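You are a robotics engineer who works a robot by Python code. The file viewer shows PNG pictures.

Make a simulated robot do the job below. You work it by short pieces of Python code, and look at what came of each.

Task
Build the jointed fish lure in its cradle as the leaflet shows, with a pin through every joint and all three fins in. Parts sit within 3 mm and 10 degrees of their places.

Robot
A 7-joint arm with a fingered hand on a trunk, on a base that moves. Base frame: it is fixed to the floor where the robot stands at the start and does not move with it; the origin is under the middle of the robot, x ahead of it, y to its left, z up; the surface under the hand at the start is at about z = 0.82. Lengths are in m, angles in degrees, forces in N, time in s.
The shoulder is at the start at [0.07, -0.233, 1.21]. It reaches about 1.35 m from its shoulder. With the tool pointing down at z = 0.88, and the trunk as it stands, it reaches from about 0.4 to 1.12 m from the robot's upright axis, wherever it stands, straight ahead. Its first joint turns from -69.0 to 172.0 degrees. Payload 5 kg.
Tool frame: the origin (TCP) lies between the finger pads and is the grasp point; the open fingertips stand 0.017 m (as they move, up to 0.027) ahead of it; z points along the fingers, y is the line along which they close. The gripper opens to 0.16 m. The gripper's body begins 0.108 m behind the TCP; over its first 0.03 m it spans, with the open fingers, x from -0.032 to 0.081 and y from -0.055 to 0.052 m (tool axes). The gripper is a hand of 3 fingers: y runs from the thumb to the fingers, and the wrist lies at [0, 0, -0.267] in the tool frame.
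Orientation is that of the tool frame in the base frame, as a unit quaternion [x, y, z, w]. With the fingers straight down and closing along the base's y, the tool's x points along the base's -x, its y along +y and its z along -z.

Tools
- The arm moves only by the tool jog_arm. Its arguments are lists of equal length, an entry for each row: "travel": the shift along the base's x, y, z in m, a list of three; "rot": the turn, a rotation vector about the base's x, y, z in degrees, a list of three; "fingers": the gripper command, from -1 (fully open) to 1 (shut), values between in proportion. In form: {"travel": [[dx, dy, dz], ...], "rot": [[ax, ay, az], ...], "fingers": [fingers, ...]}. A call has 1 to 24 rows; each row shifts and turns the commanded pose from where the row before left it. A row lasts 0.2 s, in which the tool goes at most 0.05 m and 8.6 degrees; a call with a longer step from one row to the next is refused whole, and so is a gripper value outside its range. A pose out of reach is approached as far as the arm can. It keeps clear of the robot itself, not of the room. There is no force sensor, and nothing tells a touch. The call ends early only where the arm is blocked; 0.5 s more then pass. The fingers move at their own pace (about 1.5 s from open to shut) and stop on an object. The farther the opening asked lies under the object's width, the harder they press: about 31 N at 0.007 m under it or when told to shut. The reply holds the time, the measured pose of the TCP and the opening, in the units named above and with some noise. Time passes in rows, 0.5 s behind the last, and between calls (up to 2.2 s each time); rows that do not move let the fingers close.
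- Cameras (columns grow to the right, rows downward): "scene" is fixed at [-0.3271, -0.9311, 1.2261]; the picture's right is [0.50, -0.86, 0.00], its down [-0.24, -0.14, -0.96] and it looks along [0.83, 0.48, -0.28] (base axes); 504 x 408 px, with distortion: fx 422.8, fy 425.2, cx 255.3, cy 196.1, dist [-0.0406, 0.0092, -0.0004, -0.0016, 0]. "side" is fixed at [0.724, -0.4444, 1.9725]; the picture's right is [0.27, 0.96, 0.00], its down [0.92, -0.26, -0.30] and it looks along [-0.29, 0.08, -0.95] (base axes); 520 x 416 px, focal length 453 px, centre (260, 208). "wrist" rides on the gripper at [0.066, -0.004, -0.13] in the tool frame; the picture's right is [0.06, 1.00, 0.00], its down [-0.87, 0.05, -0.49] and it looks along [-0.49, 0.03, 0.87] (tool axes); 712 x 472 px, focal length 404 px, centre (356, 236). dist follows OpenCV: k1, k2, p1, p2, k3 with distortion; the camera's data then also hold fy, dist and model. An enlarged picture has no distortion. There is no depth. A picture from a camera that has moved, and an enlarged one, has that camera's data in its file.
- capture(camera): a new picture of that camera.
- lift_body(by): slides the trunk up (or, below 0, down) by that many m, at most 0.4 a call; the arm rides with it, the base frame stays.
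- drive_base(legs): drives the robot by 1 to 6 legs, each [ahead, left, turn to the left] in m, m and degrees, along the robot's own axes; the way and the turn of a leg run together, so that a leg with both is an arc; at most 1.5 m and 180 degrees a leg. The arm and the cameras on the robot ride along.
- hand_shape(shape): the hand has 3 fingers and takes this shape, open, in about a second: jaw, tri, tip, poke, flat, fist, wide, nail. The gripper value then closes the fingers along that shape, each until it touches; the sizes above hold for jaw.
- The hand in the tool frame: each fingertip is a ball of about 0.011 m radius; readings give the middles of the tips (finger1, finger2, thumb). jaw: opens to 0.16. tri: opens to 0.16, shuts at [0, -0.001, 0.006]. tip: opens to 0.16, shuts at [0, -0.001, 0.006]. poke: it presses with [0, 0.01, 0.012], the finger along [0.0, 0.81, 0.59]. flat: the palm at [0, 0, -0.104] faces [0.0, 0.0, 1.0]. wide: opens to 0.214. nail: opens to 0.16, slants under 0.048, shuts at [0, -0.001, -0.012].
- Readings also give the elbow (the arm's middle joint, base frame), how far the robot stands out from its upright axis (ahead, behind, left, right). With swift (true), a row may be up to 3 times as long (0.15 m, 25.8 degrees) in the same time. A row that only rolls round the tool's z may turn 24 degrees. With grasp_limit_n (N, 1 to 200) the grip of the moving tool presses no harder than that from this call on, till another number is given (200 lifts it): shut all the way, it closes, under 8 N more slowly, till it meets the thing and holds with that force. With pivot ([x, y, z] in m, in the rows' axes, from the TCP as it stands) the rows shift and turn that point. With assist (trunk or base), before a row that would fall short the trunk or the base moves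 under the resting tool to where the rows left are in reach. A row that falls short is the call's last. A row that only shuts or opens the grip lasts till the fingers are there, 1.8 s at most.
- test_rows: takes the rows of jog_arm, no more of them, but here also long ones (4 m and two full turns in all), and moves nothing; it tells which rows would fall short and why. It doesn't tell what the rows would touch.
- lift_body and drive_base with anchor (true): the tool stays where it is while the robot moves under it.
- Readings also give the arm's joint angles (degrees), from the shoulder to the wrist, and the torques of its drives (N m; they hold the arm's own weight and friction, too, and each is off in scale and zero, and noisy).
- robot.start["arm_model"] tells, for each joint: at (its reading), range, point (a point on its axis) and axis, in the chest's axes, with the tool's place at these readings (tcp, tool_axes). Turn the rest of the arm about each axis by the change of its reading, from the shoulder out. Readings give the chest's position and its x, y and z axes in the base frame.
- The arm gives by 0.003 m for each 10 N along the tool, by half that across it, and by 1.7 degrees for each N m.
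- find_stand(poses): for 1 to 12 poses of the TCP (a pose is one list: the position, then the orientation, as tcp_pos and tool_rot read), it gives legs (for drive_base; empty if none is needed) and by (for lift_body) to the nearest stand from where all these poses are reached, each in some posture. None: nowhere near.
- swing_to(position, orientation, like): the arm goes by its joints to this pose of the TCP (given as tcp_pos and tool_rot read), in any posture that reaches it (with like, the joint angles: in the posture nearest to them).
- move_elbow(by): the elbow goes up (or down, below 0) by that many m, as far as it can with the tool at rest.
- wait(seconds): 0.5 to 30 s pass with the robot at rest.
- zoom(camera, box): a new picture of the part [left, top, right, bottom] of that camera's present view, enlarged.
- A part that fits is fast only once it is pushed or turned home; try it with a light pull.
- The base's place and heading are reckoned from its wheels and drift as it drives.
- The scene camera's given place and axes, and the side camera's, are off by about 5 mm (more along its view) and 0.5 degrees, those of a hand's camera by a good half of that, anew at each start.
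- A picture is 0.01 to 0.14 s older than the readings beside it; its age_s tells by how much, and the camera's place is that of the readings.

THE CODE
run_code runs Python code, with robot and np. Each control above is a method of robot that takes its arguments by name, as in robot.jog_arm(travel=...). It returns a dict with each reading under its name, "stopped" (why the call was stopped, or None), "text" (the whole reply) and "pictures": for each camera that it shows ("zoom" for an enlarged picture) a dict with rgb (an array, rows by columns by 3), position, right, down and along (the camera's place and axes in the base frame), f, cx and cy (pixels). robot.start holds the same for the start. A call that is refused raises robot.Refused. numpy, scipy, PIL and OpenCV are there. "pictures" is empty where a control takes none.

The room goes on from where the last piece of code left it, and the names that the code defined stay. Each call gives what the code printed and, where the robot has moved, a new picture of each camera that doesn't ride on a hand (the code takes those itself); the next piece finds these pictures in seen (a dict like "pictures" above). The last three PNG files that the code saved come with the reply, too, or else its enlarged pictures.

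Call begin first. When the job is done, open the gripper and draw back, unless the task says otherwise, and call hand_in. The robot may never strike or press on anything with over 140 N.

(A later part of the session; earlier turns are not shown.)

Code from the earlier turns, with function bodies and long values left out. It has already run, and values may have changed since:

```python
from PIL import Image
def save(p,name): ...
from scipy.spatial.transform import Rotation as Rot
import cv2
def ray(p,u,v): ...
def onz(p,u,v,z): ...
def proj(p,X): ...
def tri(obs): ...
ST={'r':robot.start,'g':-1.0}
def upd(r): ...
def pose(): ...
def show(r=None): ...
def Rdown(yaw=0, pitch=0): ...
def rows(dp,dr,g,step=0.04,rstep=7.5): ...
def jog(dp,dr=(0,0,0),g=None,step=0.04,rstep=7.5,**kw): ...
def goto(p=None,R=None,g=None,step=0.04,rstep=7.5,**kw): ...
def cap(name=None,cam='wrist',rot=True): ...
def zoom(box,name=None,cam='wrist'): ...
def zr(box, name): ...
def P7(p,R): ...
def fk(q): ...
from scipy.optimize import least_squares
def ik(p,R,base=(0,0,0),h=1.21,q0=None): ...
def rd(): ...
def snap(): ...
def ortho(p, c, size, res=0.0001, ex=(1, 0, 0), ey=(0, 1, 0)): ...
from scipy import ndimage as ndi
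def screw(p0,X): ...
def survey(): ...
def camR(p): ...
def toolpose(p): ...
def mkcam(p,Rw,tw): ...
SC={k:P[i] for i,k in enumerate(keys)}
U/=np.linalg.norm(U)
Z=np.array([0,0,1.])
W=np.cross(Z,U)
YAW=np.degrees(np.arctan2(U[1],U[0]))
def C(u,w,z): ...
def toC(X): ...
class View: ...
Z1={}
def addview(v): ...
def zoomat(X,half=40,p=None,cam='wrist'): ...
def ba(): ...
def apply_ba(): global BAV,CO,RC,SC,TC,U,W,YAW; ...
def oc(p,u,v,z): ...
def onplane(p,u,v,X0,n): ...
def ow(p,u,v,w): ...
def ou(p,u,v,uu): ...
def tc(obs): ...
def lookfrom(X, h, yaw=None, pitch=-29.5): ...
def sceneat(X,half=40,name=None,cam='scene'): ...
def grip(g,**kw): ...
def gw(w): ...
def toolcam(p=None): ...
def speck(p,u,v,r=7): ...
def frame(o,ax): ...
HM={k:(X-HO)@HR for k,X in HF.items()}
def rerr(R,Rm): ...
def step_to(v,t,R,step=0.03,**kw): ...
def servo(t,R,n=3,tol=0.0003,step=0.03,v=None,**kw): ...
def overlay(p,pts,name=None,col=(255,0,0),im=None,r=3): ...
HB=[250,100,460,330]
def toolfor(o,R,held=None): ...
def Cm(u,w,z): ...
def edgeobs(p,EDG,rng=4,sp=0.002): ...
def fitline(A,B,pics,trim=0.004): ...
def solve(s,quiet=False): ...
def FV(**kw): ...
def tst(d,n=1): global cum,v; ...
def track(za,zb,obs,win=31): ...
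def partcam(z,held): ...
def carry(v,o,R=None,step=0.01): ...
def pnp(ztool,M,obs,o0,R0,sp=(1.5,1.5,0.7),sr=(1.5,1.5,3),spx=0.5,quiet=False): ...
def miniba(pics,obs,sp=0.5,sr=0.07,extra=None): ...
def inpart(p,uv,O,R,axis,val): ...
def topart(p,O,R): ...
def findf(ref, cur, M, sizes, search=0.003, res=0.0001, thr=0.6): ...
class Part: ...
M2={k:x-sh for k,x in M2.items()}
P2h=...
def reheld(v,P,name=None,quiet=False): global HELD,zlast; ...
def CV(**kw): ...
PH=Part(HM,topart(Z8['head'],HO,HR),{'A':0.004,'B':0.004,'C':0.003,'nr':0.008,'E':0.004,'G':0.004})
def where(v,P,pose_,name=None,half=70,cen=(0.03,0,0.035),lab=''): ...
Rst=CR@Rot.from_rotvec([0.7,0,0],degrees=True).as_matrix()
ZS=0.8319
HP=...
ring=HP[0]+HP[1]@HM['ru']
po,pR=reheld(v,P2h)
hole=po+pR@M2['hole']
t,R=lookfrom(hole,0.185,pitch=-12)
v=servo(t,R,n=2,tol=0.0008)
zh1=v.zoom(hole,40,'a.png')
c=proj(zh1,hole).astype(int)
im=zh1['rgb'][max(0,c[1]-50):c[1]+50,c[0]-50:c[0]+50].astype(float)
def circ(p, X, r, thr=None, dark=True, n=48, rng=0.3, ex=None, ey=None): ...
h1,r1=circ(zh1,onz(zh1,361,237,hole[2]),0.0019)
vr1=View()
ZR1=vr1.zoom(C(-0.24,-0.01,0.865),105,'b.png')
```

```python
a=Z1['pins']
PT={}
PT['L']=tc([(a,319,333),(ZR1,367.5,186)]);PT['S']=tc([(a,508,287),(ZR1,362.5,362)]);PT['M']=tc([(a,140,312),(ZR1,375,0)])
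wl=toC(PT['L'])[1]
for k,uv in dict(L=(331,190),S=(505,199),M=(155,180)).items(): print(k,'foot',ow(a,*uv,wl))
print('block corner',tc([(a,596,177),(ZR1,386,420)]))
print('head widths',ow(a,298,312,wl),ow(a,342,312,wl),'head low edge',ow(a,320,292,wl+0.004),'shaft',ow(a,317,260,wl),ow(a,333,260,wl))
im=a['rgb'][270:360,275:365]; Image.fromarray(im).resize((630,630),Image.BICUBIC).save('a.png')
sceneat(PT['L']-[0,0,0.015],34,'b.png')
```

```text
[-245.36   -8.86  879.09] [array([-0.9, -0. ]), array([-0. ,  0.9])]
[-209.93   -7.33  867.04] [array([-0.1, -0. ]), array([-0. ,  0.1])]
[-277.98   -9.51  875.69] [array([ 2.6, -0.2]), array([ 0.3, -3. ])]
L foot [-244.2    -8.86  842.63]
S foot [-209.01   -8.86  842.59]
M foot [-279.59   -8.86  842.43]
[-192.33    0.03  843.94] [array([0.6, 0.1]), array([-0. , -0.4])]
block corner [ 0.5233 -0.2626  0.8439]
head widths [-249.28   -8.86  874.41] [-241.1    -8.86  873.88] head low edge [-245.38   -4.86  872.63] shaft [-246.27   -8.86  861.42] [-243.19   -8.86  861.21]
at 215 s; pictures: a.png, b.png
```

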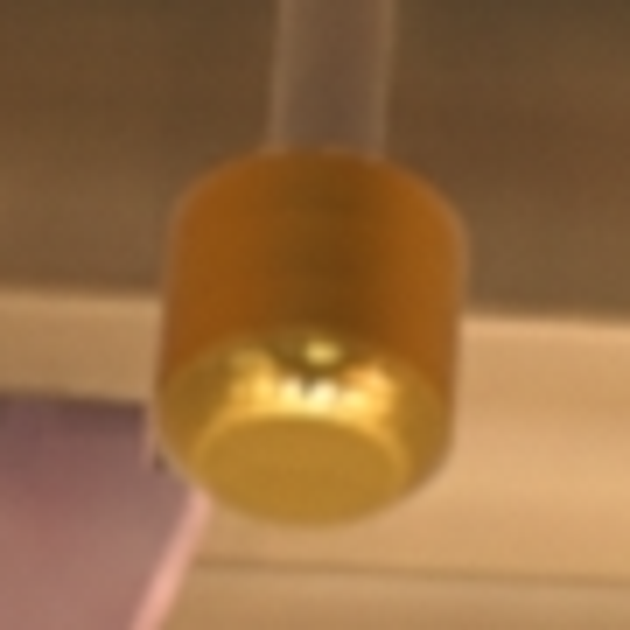

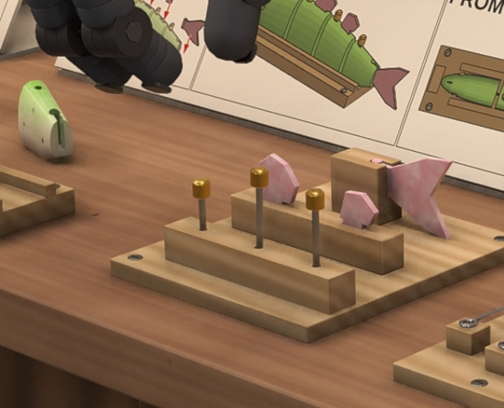

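```python
PT['L']=tc([(a,318.3,336.7),(ZR1,367.5,186)])
goto(C(-0.2,-0.01,1.0),Rdown(YAW))
SZ=[sceneat(C(0.0,0,0.85),34,'a.png'),sceneat(C(-0.23,-0.04,0.85),34,'b.png')]
for z in SZ: print({k:v for k,v in z.items() if k!='rgb'})
print({k:(proj(SZ[0],X).round(1),proj(SZ[1],X).round(1)) for k,X in SC.items()})
```

```text
[-245.39   -8.88  879.94] [array([-0.6, -0. ]), array([-0. ,  0.6])]
{'position': array([-0.3271, -0.9311,  1.2261]), 'right': array([ 0.5023, -0.8647,  0.    ]), 'down': array([-0.243 , -0.1412, -0.9597]), 'along': array([ 0.8298,  0.4821, -0.2811]), 'f': 2523.7, 'cx': 858.1, 'cy': 156.8, 'age_s': 0.111}
{'position': array([-0.3271, -0.9311,  1.2261]), 'right': array([ 0.5023, -0.8647,  0.    ]), 'down': array([-0.243 , -0.1412, -0.9597]), 'along': array([ 0.8298,  0.4821, -0.2811]), 'f': 2533.8, 'cx': 469.8, 'cy': 79.3, 'age_s': 0.111}
{'c1': (array([329.1, 291. ]), array([-61.3, 214. ])), 'c2': (array([119.3, 219.5]), array([-272. ,  142.3])), 'c3': (array([411.8, 264.8]), array([ 21.7, 187.7])), 'c4': (array([201.2, 197.4]), array([-189.7,  120.1])), 'r1': (array([494.2, 334.5]), array([104.4, 257.7])), 'k1': (array([ 42.4, 203.5]), array([-349.1,  126.2])), 'r2': (array([854. , 316.4]), array([465.7, 239.6]))}
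at 217 s; pictures: scene, side, a.png, b.png
```

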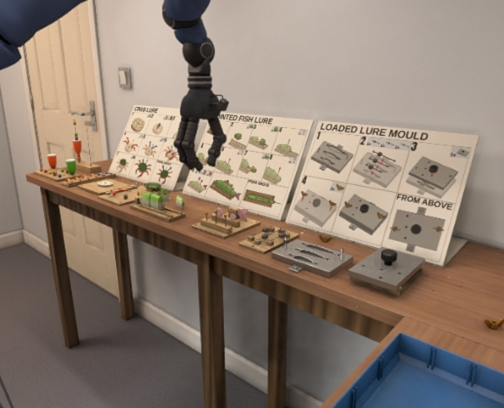

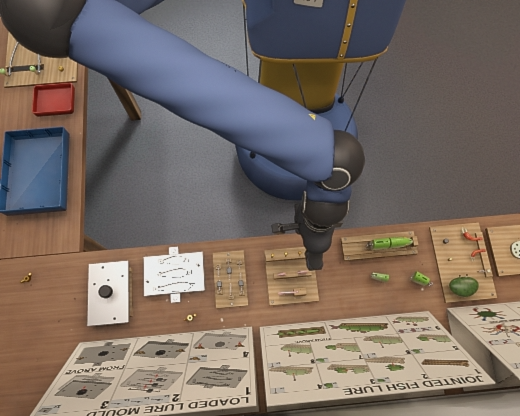

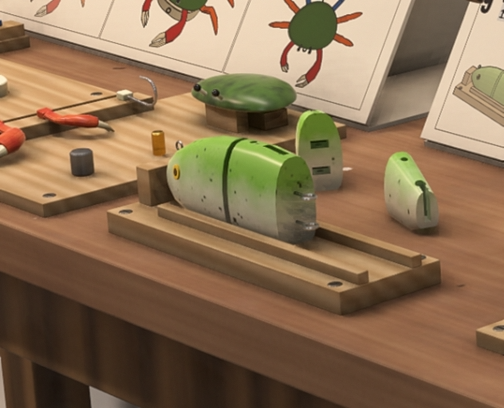

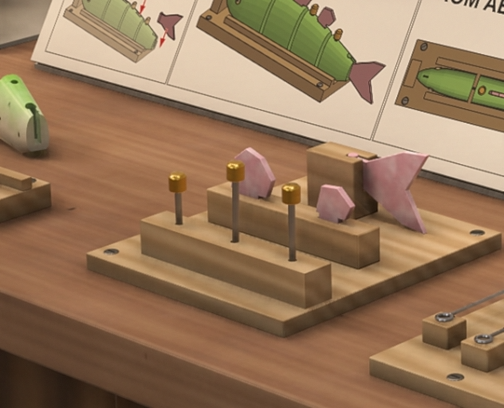

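```python
def blob(p,u,v,ru=10,rv=5):
    im=p['rgb'].astype(float); s=(im[...,0]-im[...,2])
    for it in range(3):
        y,x=np.mgrid[int(v)-rv:int(v)+rv+1,int(u)-ru:int(u)+ru+1]; a=s[y,x]; w=np.clip(np.percentile(a,65)-a-6,0,None)
        u,v=(w*x).sum()/w.sum()+.5,(w*y).sum()/w.sum()+.5
    return u,v
so=[(0,SC['c1'],blob(SZ[0],334,283),.4),(0,SC['c2'],blob(SZ[0],125,211),.4),(0,SC['k1'],blob(SZ[0],49,195),.4),(1,SC['r1'],blob(SZ[1],110,251),.4),(1,SC['r2'],blob(SZ[1],477,232),.4),
    (0,Cm(-95,30,831.5),(341,293),1),(0,Cm(-95,-30,831.5),(440,261),1),(0,Cm(95,30,831.5),(107,210),1),(1,Cm(-296.2,15,827.3),(283,320),1),(1,Cm(-172.2,15,827.3),(87,253),1),(1,PT['L'],(235.5,164),1),(1,PT['S']+[0,0,0.0009],(177.5,174),1)]
def scam(z,x): return mkcam(z,Rot.from_rotvec(x[3:],degrees=True).as_matrix()@camR(SZ[0]),np.array(SZ[0]['position'])+x[:3]*1e-3)
s=least_squares(lambda x:np.r_[np.ravel([(proj(scam(SZ[i],x),X)-uv)/w for i,X,uv,w in so]),x[:3]/8,x[3:]/0.6],np.zeros(6),loss='soft_l1')
SX=s.x; print(SX,[(proj(scam(SZ[i],SX),X)-uv).round(1).tolist() for i,X,uv,w in so], np.sqrt(np.diag(np.linalg.inv(s.jac.T@s.jac))))
def scene(X,half=34,name=None):
    z=scam(sceneat(X,half),SX)
    if name: save(z,name)
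    return z
print('hole in scene',proj(scam(SZ[0],SX),h1))
upd(robot.hand_shape(shape='tip')); grip(gw(0.016),grasp_limit_n=5); show()
PG=np.array([0.0077,-0.0003,0.0])   # pin top in the tool frame
R=Rdown(YAW); t=PT['L']-R.apply(PG)
goto(t+[0,0,0.035],R); v=View(); save(v.p,'a.png'); z=v.box(HB); overlay(z,[PT['L']],'b.png')
```

```text
[16.2325  1.3672 -1.85    0.0564  0.3985  0.5525] [[-0.4, 0.7], [0.5, -0.0], [-0.1, -0.1], [0.4, -0.2], [-0.3, 0.1], [-0.6, -0.7], [1.0, -1.0], [-0.5, 1.0], [0.6, 1.4], [-0.8, 0.4], [0.3, -2.0], [0.2, -1.8]] [2.4857 0.9372 2.6314 0.0494 0.1449 0.0885]
hole in scene [254.2852 142.6502]
t 221.9 tcp [0.5322, -0.2723, 0.9996] x [-0.1788 -0.9839  0.0074] z [-0.0049 -0.0067 -1.    ] w 0.0166 tips [[0.0155, 0.0177, 0.0057], [-0.0151, 0.0184, 0.0058], [0.0004, -0.0207, 0.0048]] q [126.8, 23.1, -121.5, 112.0, -63.6, 25.2, -8.9]
view ['c1', 'c3', 'r2'] {'bl': 69, 'br': 67, 'rl': 60, 'rr': 49, 'e1': 3, 'e2': 3, 'e3': 10, 'rk0': 65, 'rk1': 36, 'rk2': 18, 'rk3': 57} corr [-0.17 -0.48 -0.    0.   -0.04  0.01] sd [0.1  0.06 0.08] tcp(u,w,z) [-238.05   -7.45  914.61]
at 224 s; pictures: scene, side, a.png, b.png
```

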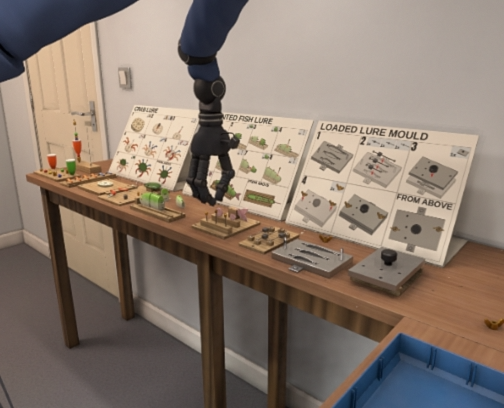

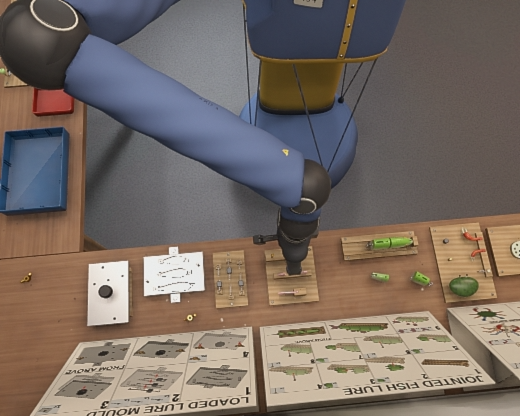

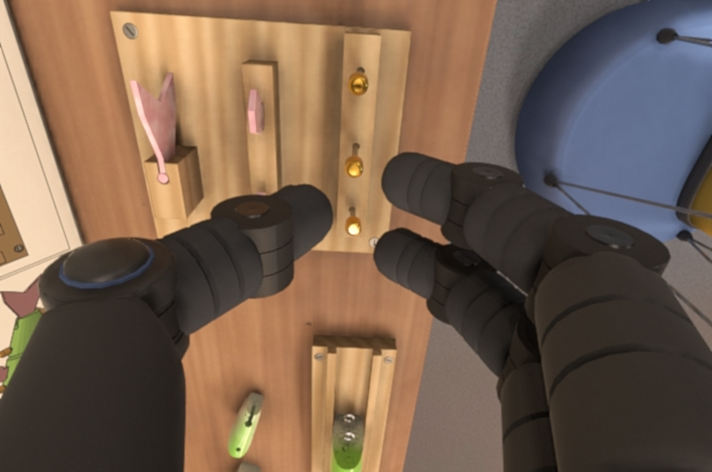

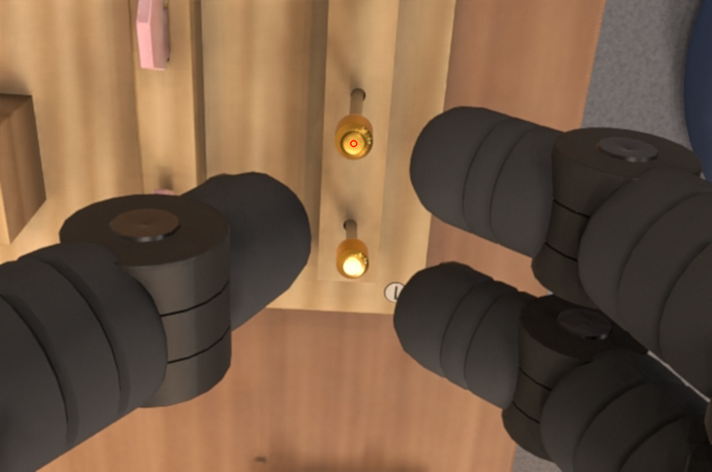

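```python
def sphere_sil(p,c,r,n=60):
    d=np.array(c)-p['position'];L=np.linalg.norm(d);d/=L;e1=np.cross(d,[0,1,0.1]);e1/=np.linalg.norm(e1);e2=np.cross(d,e1)
    a=np.linspace(0,2*np.pi,n);k=np.sqrt(1-(r/L)**2)
    return np.array(c)-d*r*r/L+r*k*(np.cos(a)[:,None]*e1+np.sin(a)[:,None]*e2)
def drawtips(z,tips,rs=(0.0105,0.0105,0.0115),im=None):
    p=toolcam(z); im=np.ascontiguousarray(z['rgb']).copy() if im is None else im
    for c,r in zip(tips,rs):
        cv2.polylines(im,[((proj(p,sphere_sil(p,c,r))-0.5)*16).astype('int32')],True,(0,255,255),1,cv2.LINE_AA,4)
    return im
Image.fromarray(drawtips(z,[[0.015,0.0182,0.006],[-0.015,0.0182,0.006],[0,-0.020,0.0048]])).save('a.png')
def RV(**kw): return View(quiet=True,use=['c1','c3','r1','r2'],**kw)
v=servo(t+[0,0,0.012],R,n=1,step=0.008,v=v,use=['c1','c3','r1','r2'])
v=servo(t,R,n=3,tol=0.0005,step=0.004,v=v,use=['c1','c3','r1','r2'])
z=v.box(HB); im=overlay(z,[PT['L']]); Image.fromarray(im).save('b.png'); print(v.tool(PT['L'])*1000)
scene(PT['L'],34,'c.png')
```

```text
err uwz [ 0.78 -0.04  0.14] rot [ 0.02 -0.08 -0.02] ['c1', 'c3', 'r2']
err uwz [-0.86 -0.62  0.5 ] rot [ 0.05 -0.19 -0.02] ['c1', 'c3', 'r2']
err uwz [ 0.35 -0.42  0.11] rot [-0.15  0.3  -0.03] ['c1', 'c3', 'r2']
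err uwz [-0.25 -0.14 -0.2 ] rot [ 0.16 -0.07 -0.02] ['c1', 'c3', 'r2']
[ 7.4541 -0.1673 -0.2181]
at 229 s; pictures: scene, side, a.png, b.png, c.png
```

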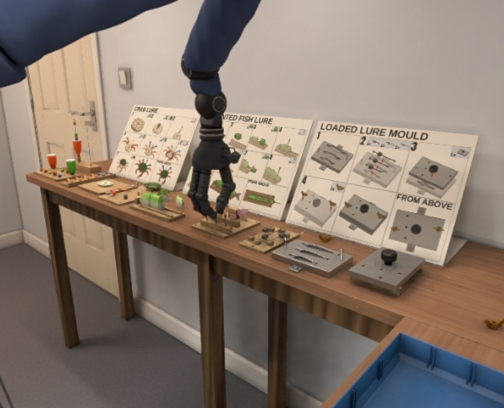

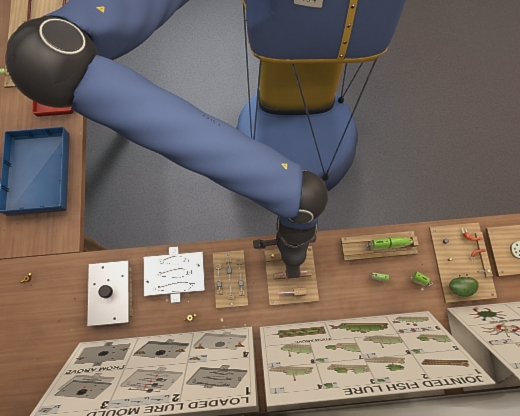

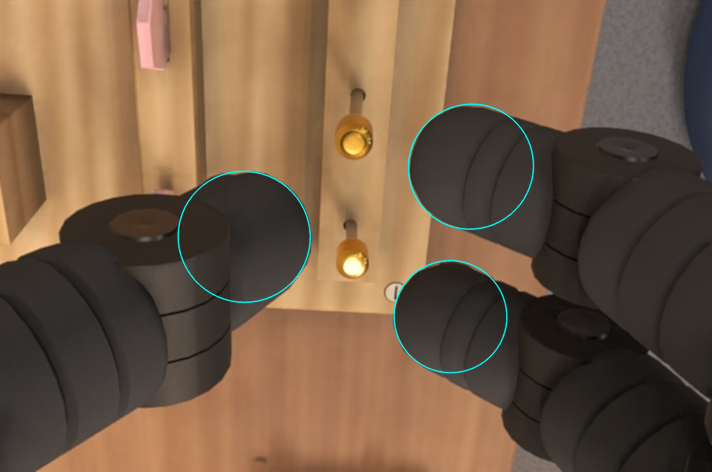

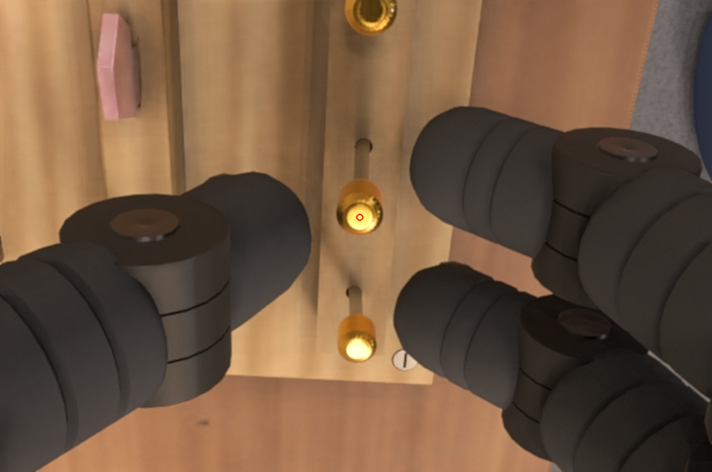

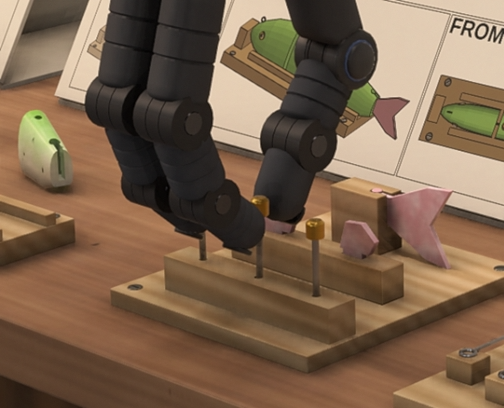

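```python
grip(gw(0.008),grasp_limit_n=5); v=RV(wait=False); z=v.box(HB); overlay(z,[PT['L']],'a.png'); show()
grip(1.0,grasp_limit_n=5); v=RV(); z=v.box(HB); overlay(z,[PT['L']],'b.png'); show()
scene(PT['L'],34,'c.png')
```

```text
t 230.5 tcp [0.5235, -0.3092, 0.8798] x [-0.1776 -0.9841 -0.0056] z [ 0.0005  0.0056 -1.    ] w 0.0097 tips [[0.0154, 0.0152, 0.007], [-0.0146, 0.015, 0.0059], [0.0001, -0.0157, 0.0038]] q [118.9, 25.6, -126.3, 113.6, -59.2, 14.8, -10.6]
t 231.9 tcp [0.5235, -0.3092, 0.8797] x [-0.1776 -0.9841 -0.0056] z [ 0.0005  0.0056 -1.    ] w 0.0 tips [[0.0153, 0.0117, 0.0068], [-0.0153, 0.0046, 0.0047], [0.0001, -0.0112, 0.0046]] q [118.9, 25.6, -126.3, 113.6, -59.2, 14.8, -10.6]
at 232 s; pictures: scene, side, a.png, b.png, c.png
```

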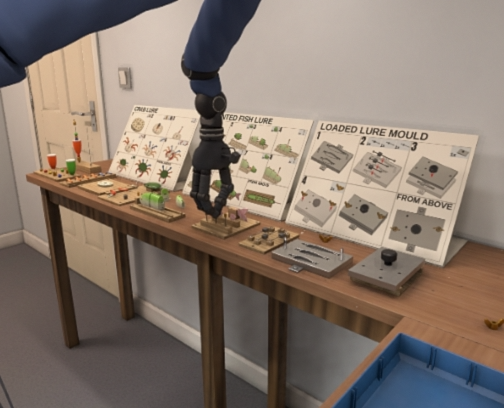

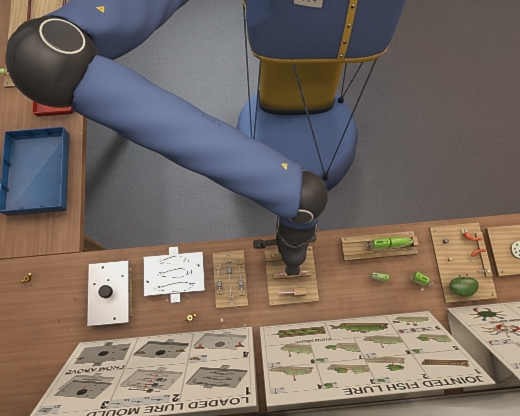

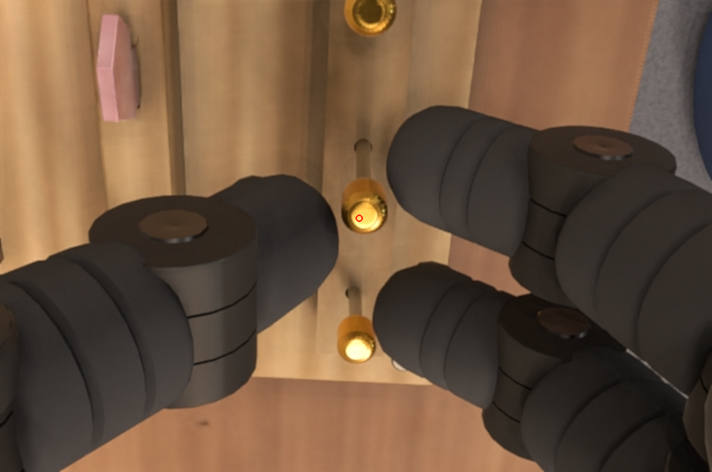

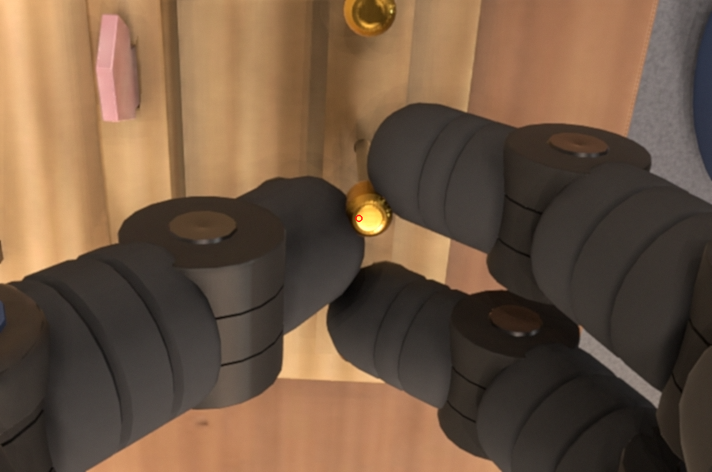

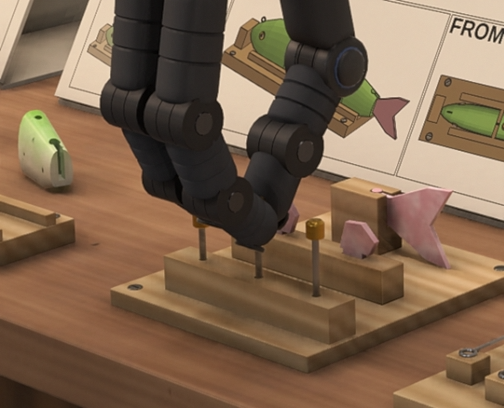

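```python
PB=[300,110,420,260]
zp0=v.box(PB)
jog([0,0,0.035],step=0.005); v=RV(wait=False); zp=v.box(PB,'a.png'); save(zp0,'b.png'); show()
zs=scene(v.world(PG)-[0,0,0.025],34,'c.png')
```

```text
t 233.9 tcp [0.5231, -0.3082, 0.9163] x [-0.1776 -0.9841 -0.0056] z [ 0.0005  0.0056 -1.    ] w 0.0 tips [[0.0153, 0.0117, 0.0068], [-0.0153, 0.0046, 0.0047], [0.0001, -0.0112, 0.0046]] q [121.6, 26.0, -125.3, 113.9, -60.4, 17.7, -10.6]
at 234 s; pictures: scene, side, a.png, b.png, c.png
```

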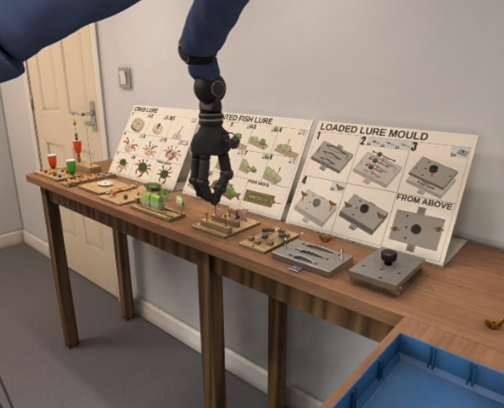

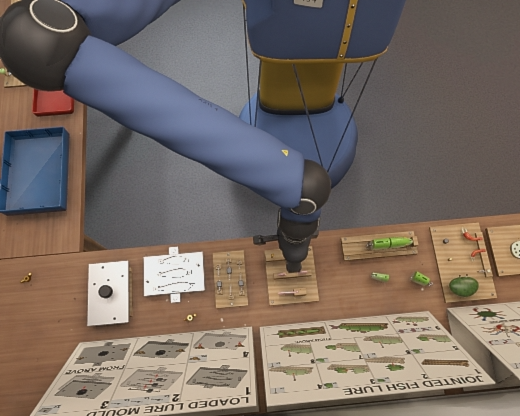

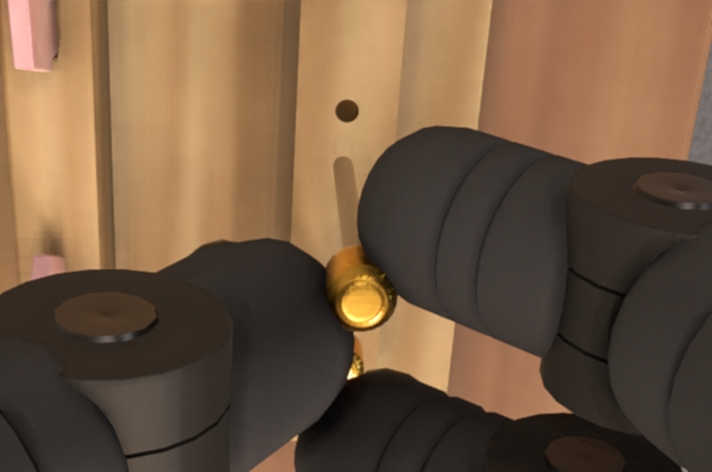

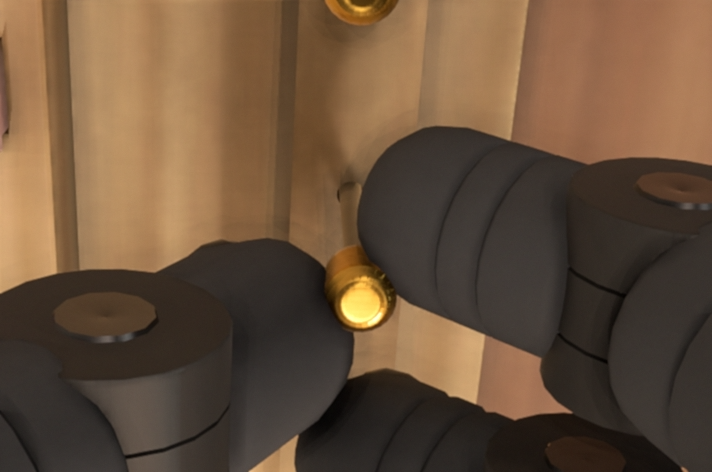

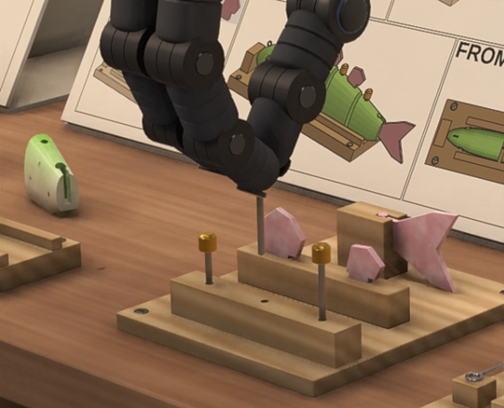

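```python
def crop(p,c,h=40,k=8,name='a.png',gam=1.0,im=None):
    im=p['rgb'] if im is None else im
    x0,y0=int(c[0])-h,int(c[1])-h
    a=np.asarray(Image.fromarray(np.ascontiguousarray(im)).crop((x0,y0,x0+2*h,y0+2*h)).resize((2*h*k,2*h*k),Image.BICUBIC)).astype(float)
    a=(255*(a/255)**gam).astype('uint8').copy()
    for i in range(0,2*h+1):
        if (x0+i)%10==0: cv2.line(a,(i*k,0),(i*k,8),(255,255,255),1);cv2.putText(a,str(x0+i),(i*k-12,22),0,0.4,(255,255,255),1)
        if (y0+i)%10==0: cv2.line(a,(0,i*k),(8,i*k),(255,255,255),1);cv2.putText(a,str(y0+i),(10,i*k+4),0,0.4,(255,255,255),1)
    if name: Image.fromarray(a).save(name)
    return a
crop(zp,(345,185),40,8,'a.png');crop(zs,(261,228),40,8,'b.png')
tip,e=tri([(zp,343,166),(zs,261,254)]);top=onplane(toolcam(zp),361,300,[0,0,-0.0002],Z)
print(v.tool(tip)*1000,e,top*1000,np.linalg.norm(v.tool(tip)-top))
```

```text
[ 4.939  -0.2994 50.4291] [array([0.7, 0.9]), array([0.4, 0.1])] [ 7.7509  1.4439 -0.2   ] 0.05073712728713603
at 234 s; pictures: a.png, b.png
```

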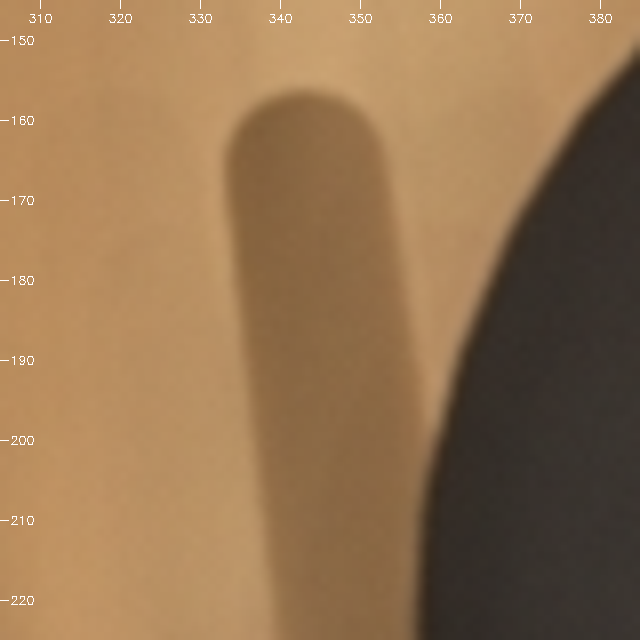

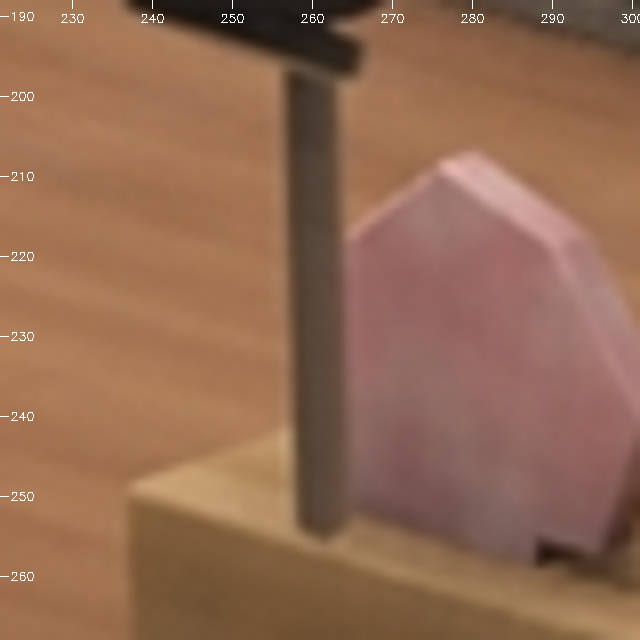

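```python
def edge_at(im,uv,nn,rng,sig=1.0):
    s=np.arange(-rng-2,rng+2.01,0.25); t=np.array([-nn[1],nn[0]])
    G=(uv+s[None,:,None]*nn+np.arange(-1,2)[:,None,None]*t-0.5).astype('float32')
    pr=cv2.remap(im,G[...,0],G[...,1],cv2.INTER_CUBIC).mean(0)
    g=np.linalg.norm(ndi.gaussian_filter1d(pr,sig*4,order=1,axis=0),axis=1)*4
    i=8+int(g[8:-8].argmax())
    if i in(8,len(g)-9): return None
    return s[i]+0.125*(g[i-1]-g[i+1])/(g[i-1]-2*g[i]+g[i+1]),g[i],pr
def shaft_pts(p,top,tip,ss,arc=True,r=0.0015):
    a=(top-tip)/np.linalg.norm(top-tip); d=tip-p['position']; e1=np.cross(a,d);e1/=np.linalg.norm(e1); e2=np.cross(a,e1)
    if e2@d<0: e2=-e2
    e2=-e2  # side of the rim that faces the camera
    P=[];N=[]
    for s_ in ss:
        for sg in(-1,1): P.append(tip+a*s_+sg*r*e1);N.append(sg*e1)
    if arc:
        for th in np.radians(np.arange(-60,61,10)):
            n=np.sin(th)*e1+np.cos(th)*e2; P.append(tip+r*n);N.append(n)
    return np.array(P),np.array(N)
class Pin:
    def __init__(s,top,tip,z):
        s.top=np.array(top);s.tip=np.array(tip);s.L=np.linalg.norm(s.top-s.tip);s.ref=z;s.uv0=proj(toolcam(z),top);s.z0=top[2]
    def measure(s,z,name=None,ss=np.arange(1,16,1)*1e-3,arc=True):
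        p=toolcam(z); o=track(s.ref,z,{'t':s.uv0},win=45)
        if 't' in o: s.top=onplane(p,*o['t'],[0,0,s.z0],Z)
        im=z['rgb'].astype('float32')
        def tipof(x):
            d=np.array([x[0],x[1],0])*1e-3; t=s.tip+d; t[2]=s.top[2]+np.sqrt(s.L**2-((t-s.top)[:2]**2).sum()); return t
        x=np.zeros(2)
        for rng in(7,3,2):
            P,N=shaft_pts(p,s.top,tipof(x),ss,arc); uv=proj(p,P); nn=proj(p,P+N*1e-4)-uv; nn/=np.linalg.norm(nn,axis=1)[:,None]
            T=[];I=[]
            for i in range(len(P)):
                e=edge_at(im,uv[i],nn[i],rng)
                if e and e[1]>3: T.append(uv[i]+e[0]*nn[i]);I.append(i)
            f=lambda x:np.r_[((proj(p,shaft_pts(p,s.top,tipof(x),ss,arc)[0][I])-np.array(T))*nn[I]).sum(1),x*0.3]
            r=least_squares(f,x,loss='cauchy',f_scale=0.5);x=r.x
        s.tip=tipof(x); s.q=(len(I),float(np.median(np.abs(r.fun))))
        if name: s.draw(z,name)
    def draw(s,z,name,extra=None):
        p=toolcam(z); c=proj(p,(s.tip*3+s.top)/4); h=75;k=4
        a=crop(z,c,h,k,None,0.8); o=np.array([int(c[0])-h,int(c[1])-h])
        P,_=shaft_pts(p,s.top,s.tip,np.arange(1,30,3)*1e-3)
        for uv in proj(p,P): cv2.circle(a,tuple(((uv-o)*k).astype(int).tolist()),1,(255,0,0),-1)
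        if extra is not None:
            for uv in proj(z,extra): cv2.circle(a,tuple(((uv-o)*k).astype(int).tolist()),1,(0,0,255),-1)
        Image.fromarray(a).save(name)
    def pose_for(s,X,yaw=None,axis=Z):
        R0=Rdown(YAW if yaw is None else yaw); a=R0.apply((s.top-s.tip)/s.L)
        c=np.cross(a,axis); R=Rot.from_rotvec(c/np.linalg.norm(c)*np.arcsin(np.linalg.norm(c)))*R0
        return X-R.apply(s.tip),R
    def report(s,v,X):
        tp=v.world(s.tip);a=v.R@(s.top-s.tip)/s.L
        print('tip-hole uwz',((toC(tp)-toC(X))*1e3).round(2),'lean(u,w)',np.degrees([a@U,a@W]).round(1),'top',(s.top*1e3).round(2),'tip',(s.tip*1e3).round(2),'q',s.q,'t',v.r['clock'])
        return toC(tp)-toC(X)
pin=Pin(top,v.tool(tip),zp); pin.measure(zp); print(pin.tip*1e3,pin.q)
jog([0,0,0.045],step=0.02)
t,R=pin.pose_for(h1+[0,0,0.03]); goto(t,R,step=0.03); v=CV(); z=v.box(PB); pin.measure(z); pin.report(v,h1)
t,R=pin.pose_for(h1+[0,0,0.007]); step_to(v,t,R,step=0.008); v=CV(wait=False); z=v.box(PB,'b.png'); pin.measure(z); pin.report(v,h1)
def ringpts(X,r,n=16): return np.array([X+r*(np.cos(a)*U+np.sin(a)*W) for a in np.linspace(0,2*np.pi,n,endpoint=False)])
pin.draw(z,'a.png',ringpts(h1,0.00187))
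def scenecheck(v,X,name,h=40):
    zs=scene(X,34); c=proj(zs,X+[0,0,0.008]); k=8; a=crop(zs,c,h,k,None,0.8); o=np.array([int(c[0])-h,int(c[1])-h])
    P,_=shaft_pts(zs,v.world(pin.top),v.world(pin.tip),np.arange(0,30,3)*1e-3)
    for uv in proj(zs,P): cv2.circle(a,tuple(((uv-o)*k).astype(int).tolist()),1,(255,0,0),-1)
    for uv in proj(zs,ringpts(X,0.00187)): cv2.circle(a,tuple(((uv-o)*k).astype(int).tolist()),1,(0,0,255),-1)
    Image.fromarray(a).save(name); return zs
zs=scenecheck(v,h1,'c.png')
```

```text
[ 4.9871 -0.3617 50.4296] (40, 0.32290511117849124)
tip-hole uwz [ 3.57 -0.41 30.38] lean(u,w) [-0.4 -0.1] top [ 7.97  1.35 -0.2 ] tip [ 5.08 -0.5  50.42] q (41, 0.4538464100015713) t 237.6
tip-hole uwz [-2.28  0.49  9.34] lean(u,w) [-0.  -0.1] top [ 7.99  1.36 -0.2 ] tip [ 4.96 -0.56 50.41] q (39, 0.29060178417939203) t 238.4
at 238 s; pictures: scene, side, b.png, a.png, c.png
```

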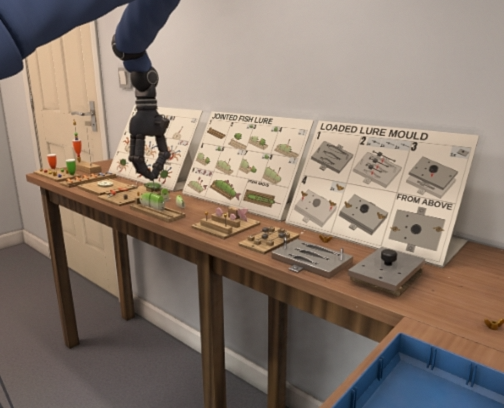

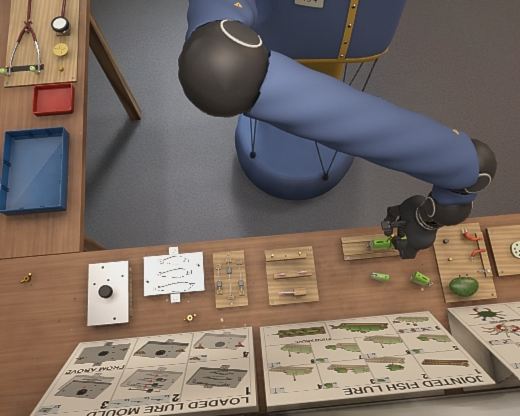

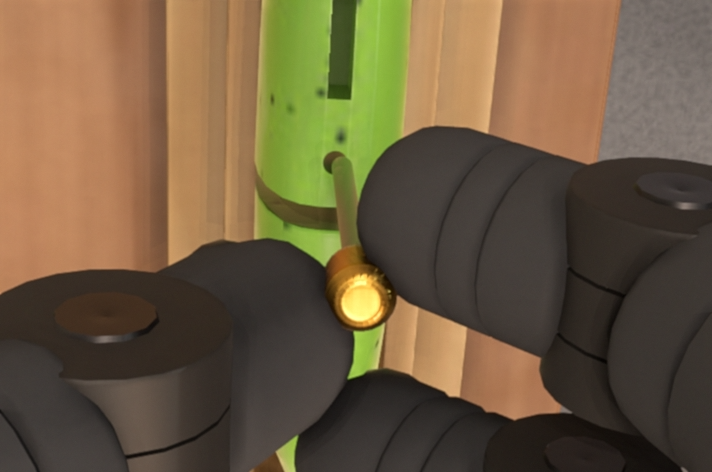

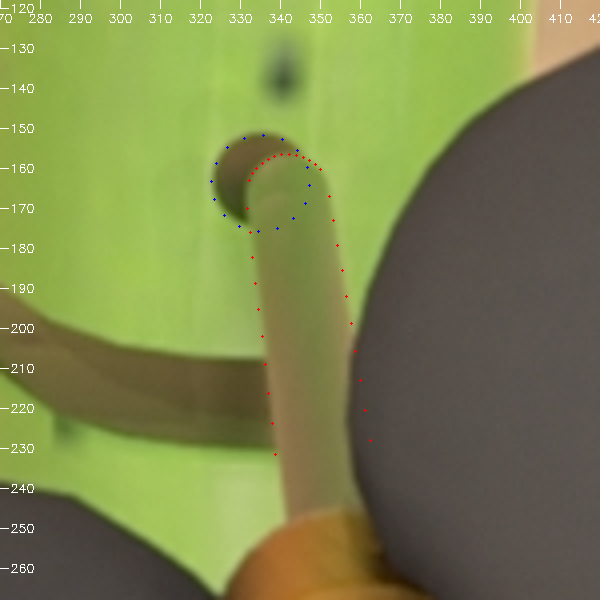

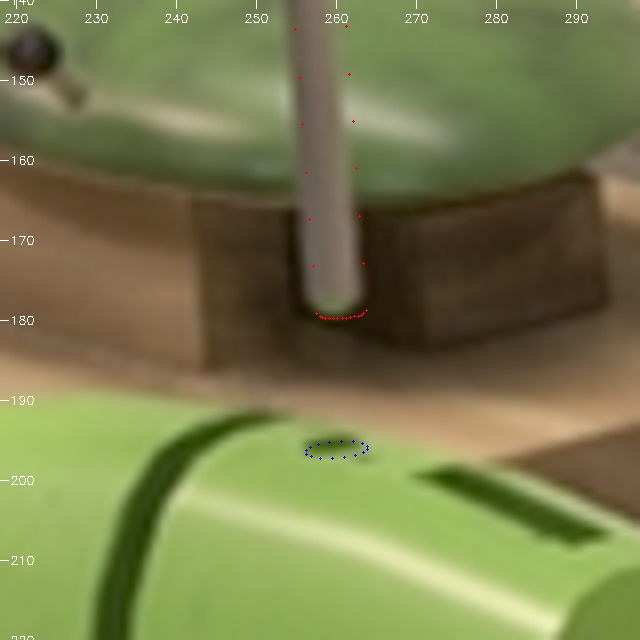

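```python
def pinview(X,meas=True,wait=False,name=None):
    global v,z
    v=CV(wait=wait); z=v.box(PB)
    if meas: pin.measure(z)
    e=pin.report(v,X)
    if name: pin.draw(z,name,ringpts(X,0.00187))
    return e
def dC(du,dw,dz): return (du*U+dw*W+dz*Z)
e=pinview(h1,wait=True)
for i in range(6):
    tgt=np.array([0,0,0.0035 if i==0 else 0.0015])
    d=tgt-e
    if i>0 and np.hypot(*e[:2])<0.0003 and abs(d[2])<0.0008: break
    jog(dC(*(d*(1 if i==0 else 0.8))),step=0.003); e=pinview(h1,meas=False)
pin.draw(z,'a.png',ringpts(h1,0.00187)); zs=scenecheck(v,h1,'b.png')
```

```text
tip-hole uwz [-1.88  0.84  7.96] lean(u,w) [-0.1 -0.1] top [ 7.99  1.36 -0.2 ] tip [ 4.94 -0.57 50.41] q (40, 0.2319679179320781) t 238.9
tip-hole uwz [0.27 0.53 2.7 ] lean(u,w) [-0.  -0.1] top [ 7.99  1.36 -0.2 ] tip [ 4.94 -0.57 50.41] q (40, 0.2319679179320781) t 239.7
tip-hole uwz [ 0.37 -0.22  2.43] lean(u,w) [-0.1 -0.1] top [ 7.99  1.36 -0.2 ] tip [ 4.94 -0.57 50.41] q (40, 0.2319679179320781) t 240.2
tip-hole uwz [ 0.07 -0.24  1.68] lean(u,w) [-0.  -0.1] top [ 7.99  1.36 -0.2 ] tip [ 4.94 -0.57 50.41] q (40, 0.2319679179320781) t 240.6
at 241 s; pictures: scene, side, a.png, b.png
```

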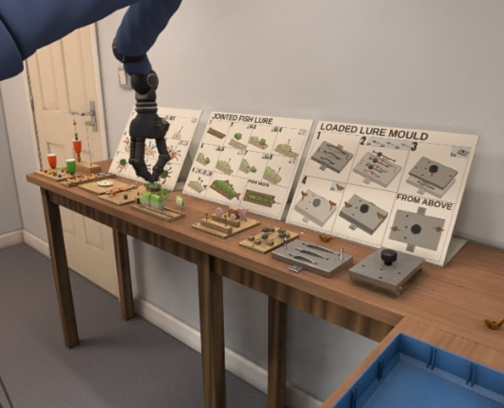

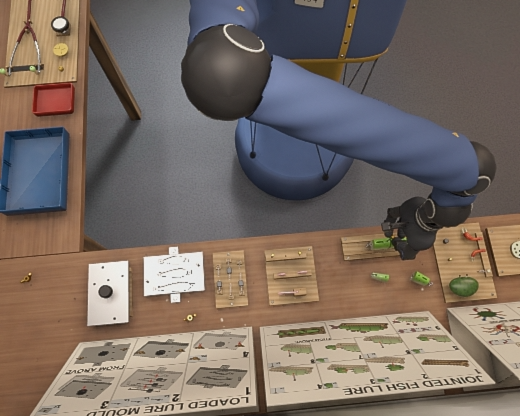

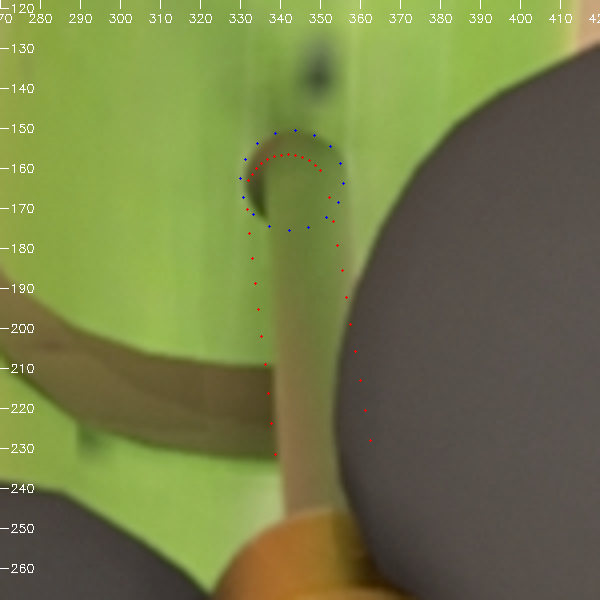

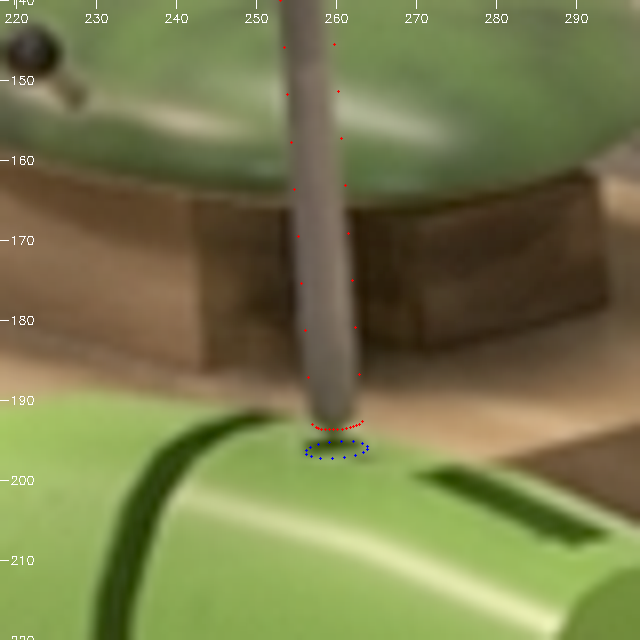

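```python
pin.measure(z); e=pin.report(v,h1); pin.draw(z,'a.png',ringpts(h1,0.00187)); crop(z,(345,175),30,10,'b.png',0.8); print(ST['r']['fingertips'])
```

```text
tip-hole uwz [-0.78  0.35  1.67] lean(u,w) [ 1.1 -1.1] top [ 7.86  0.99 -0.2 ] tip [ 5.79  0.02 50.49] q (37, 0.604420059993922) t 240.6
[[0.0161, 0.0113, 0.0061], [-0.0153, 0.0046, 0.0047], [-0.0002, -0.0102, 0.0057]]
at 241 s; pictures: a.png, b.png
```

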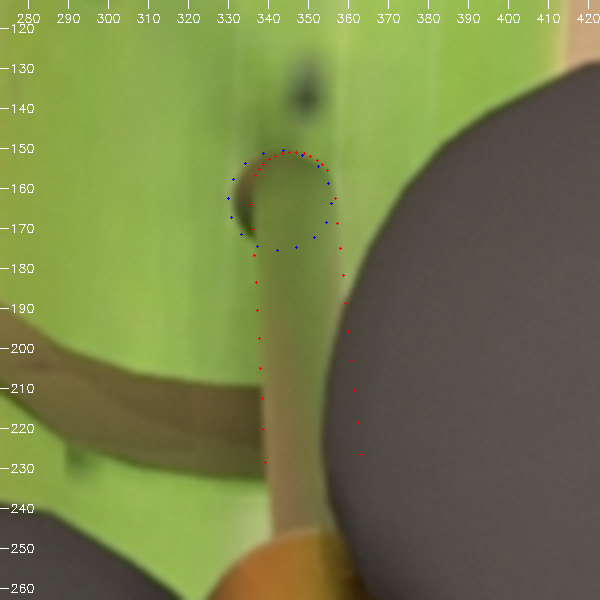

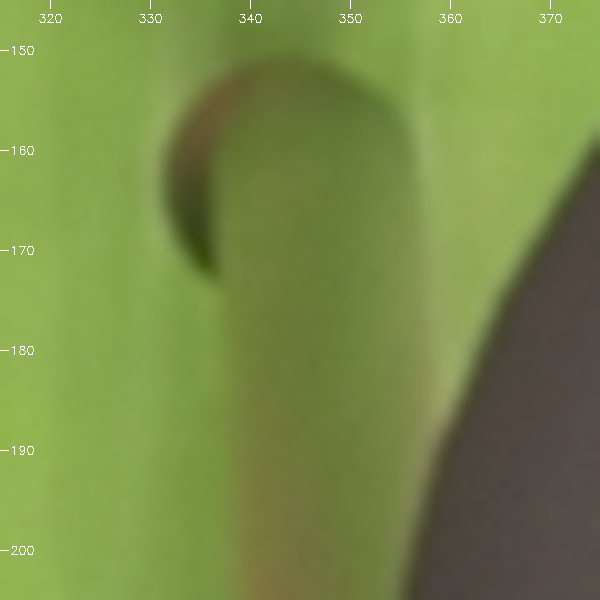

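```python
for i in range(6):
    d=np.array([0,0,0.0012])-e
    if np.hypot(*e[:2])<0.0003 and abs(d[2])<0.0008: break
    jog(dC(*(d*0.8)),step=0.003); e=pinview(h1)
pin.draw(z,'a.png',ringpts(h1,0.00187)); crop(z,(345,175),30,10,'b.png',0.8); zs=scenecheck(v,h1,'c.png')
```

```text
tip-hole uwz [-0.76  0.28  0.77] lean(u,w) [ 1.  -1.3] top [ 7.86  0.99 -0.2 ] tip [ 5.67  0.07 50.48] q (39, 0.3955948576894763) t 241.1
tip-hole uwz [-0.83 -0.05  1.63] lean(u,w) [ 1.3 -1.3] top [ 7.86  0.99 -0.2 ] tip [ 5.99  0.12 50.5 ] q (37, 0.3151257747911099) t 241.6
tip-hole uwz [-0.78 -0.44  1.53] lean(u,w) [ 1.5 -1.3] top [ 7.87  0.99 -0.2 ] tip [ 6.14  0.11 50.5 ] q (33, 0.14924302627955205) t 241.9
tip-hole uwz [-0.62 -0.19  0.99] lean(u,w) [ 1.6 -1.3] top [ 7.86  0.99 -0.2 ] tip [ 6.27  0.08 50.5 ] q (37, 0.33189040014266) t 242.3
tip-hole uwz [-0.05  0.11  0.3 ] lean(u,w) [ 2.2 -1.2] top [ 7.86  0.99 -0.2 ] tip [ 6.71  0.01 50.51] q (38, 0.4219417754857603) t 242.7
tip-hole uwz [-0.85  0.19  1.34] lean(u,w) [ 2.5 -1.1] top [ 7.86  0.99 -0.2 ] tip [ 7.09 -0.03 50.52] q (36, 0.4512430354632999) t 243.3
at 243 s; pictures: scene, side, a.png, b.png, c.png
```

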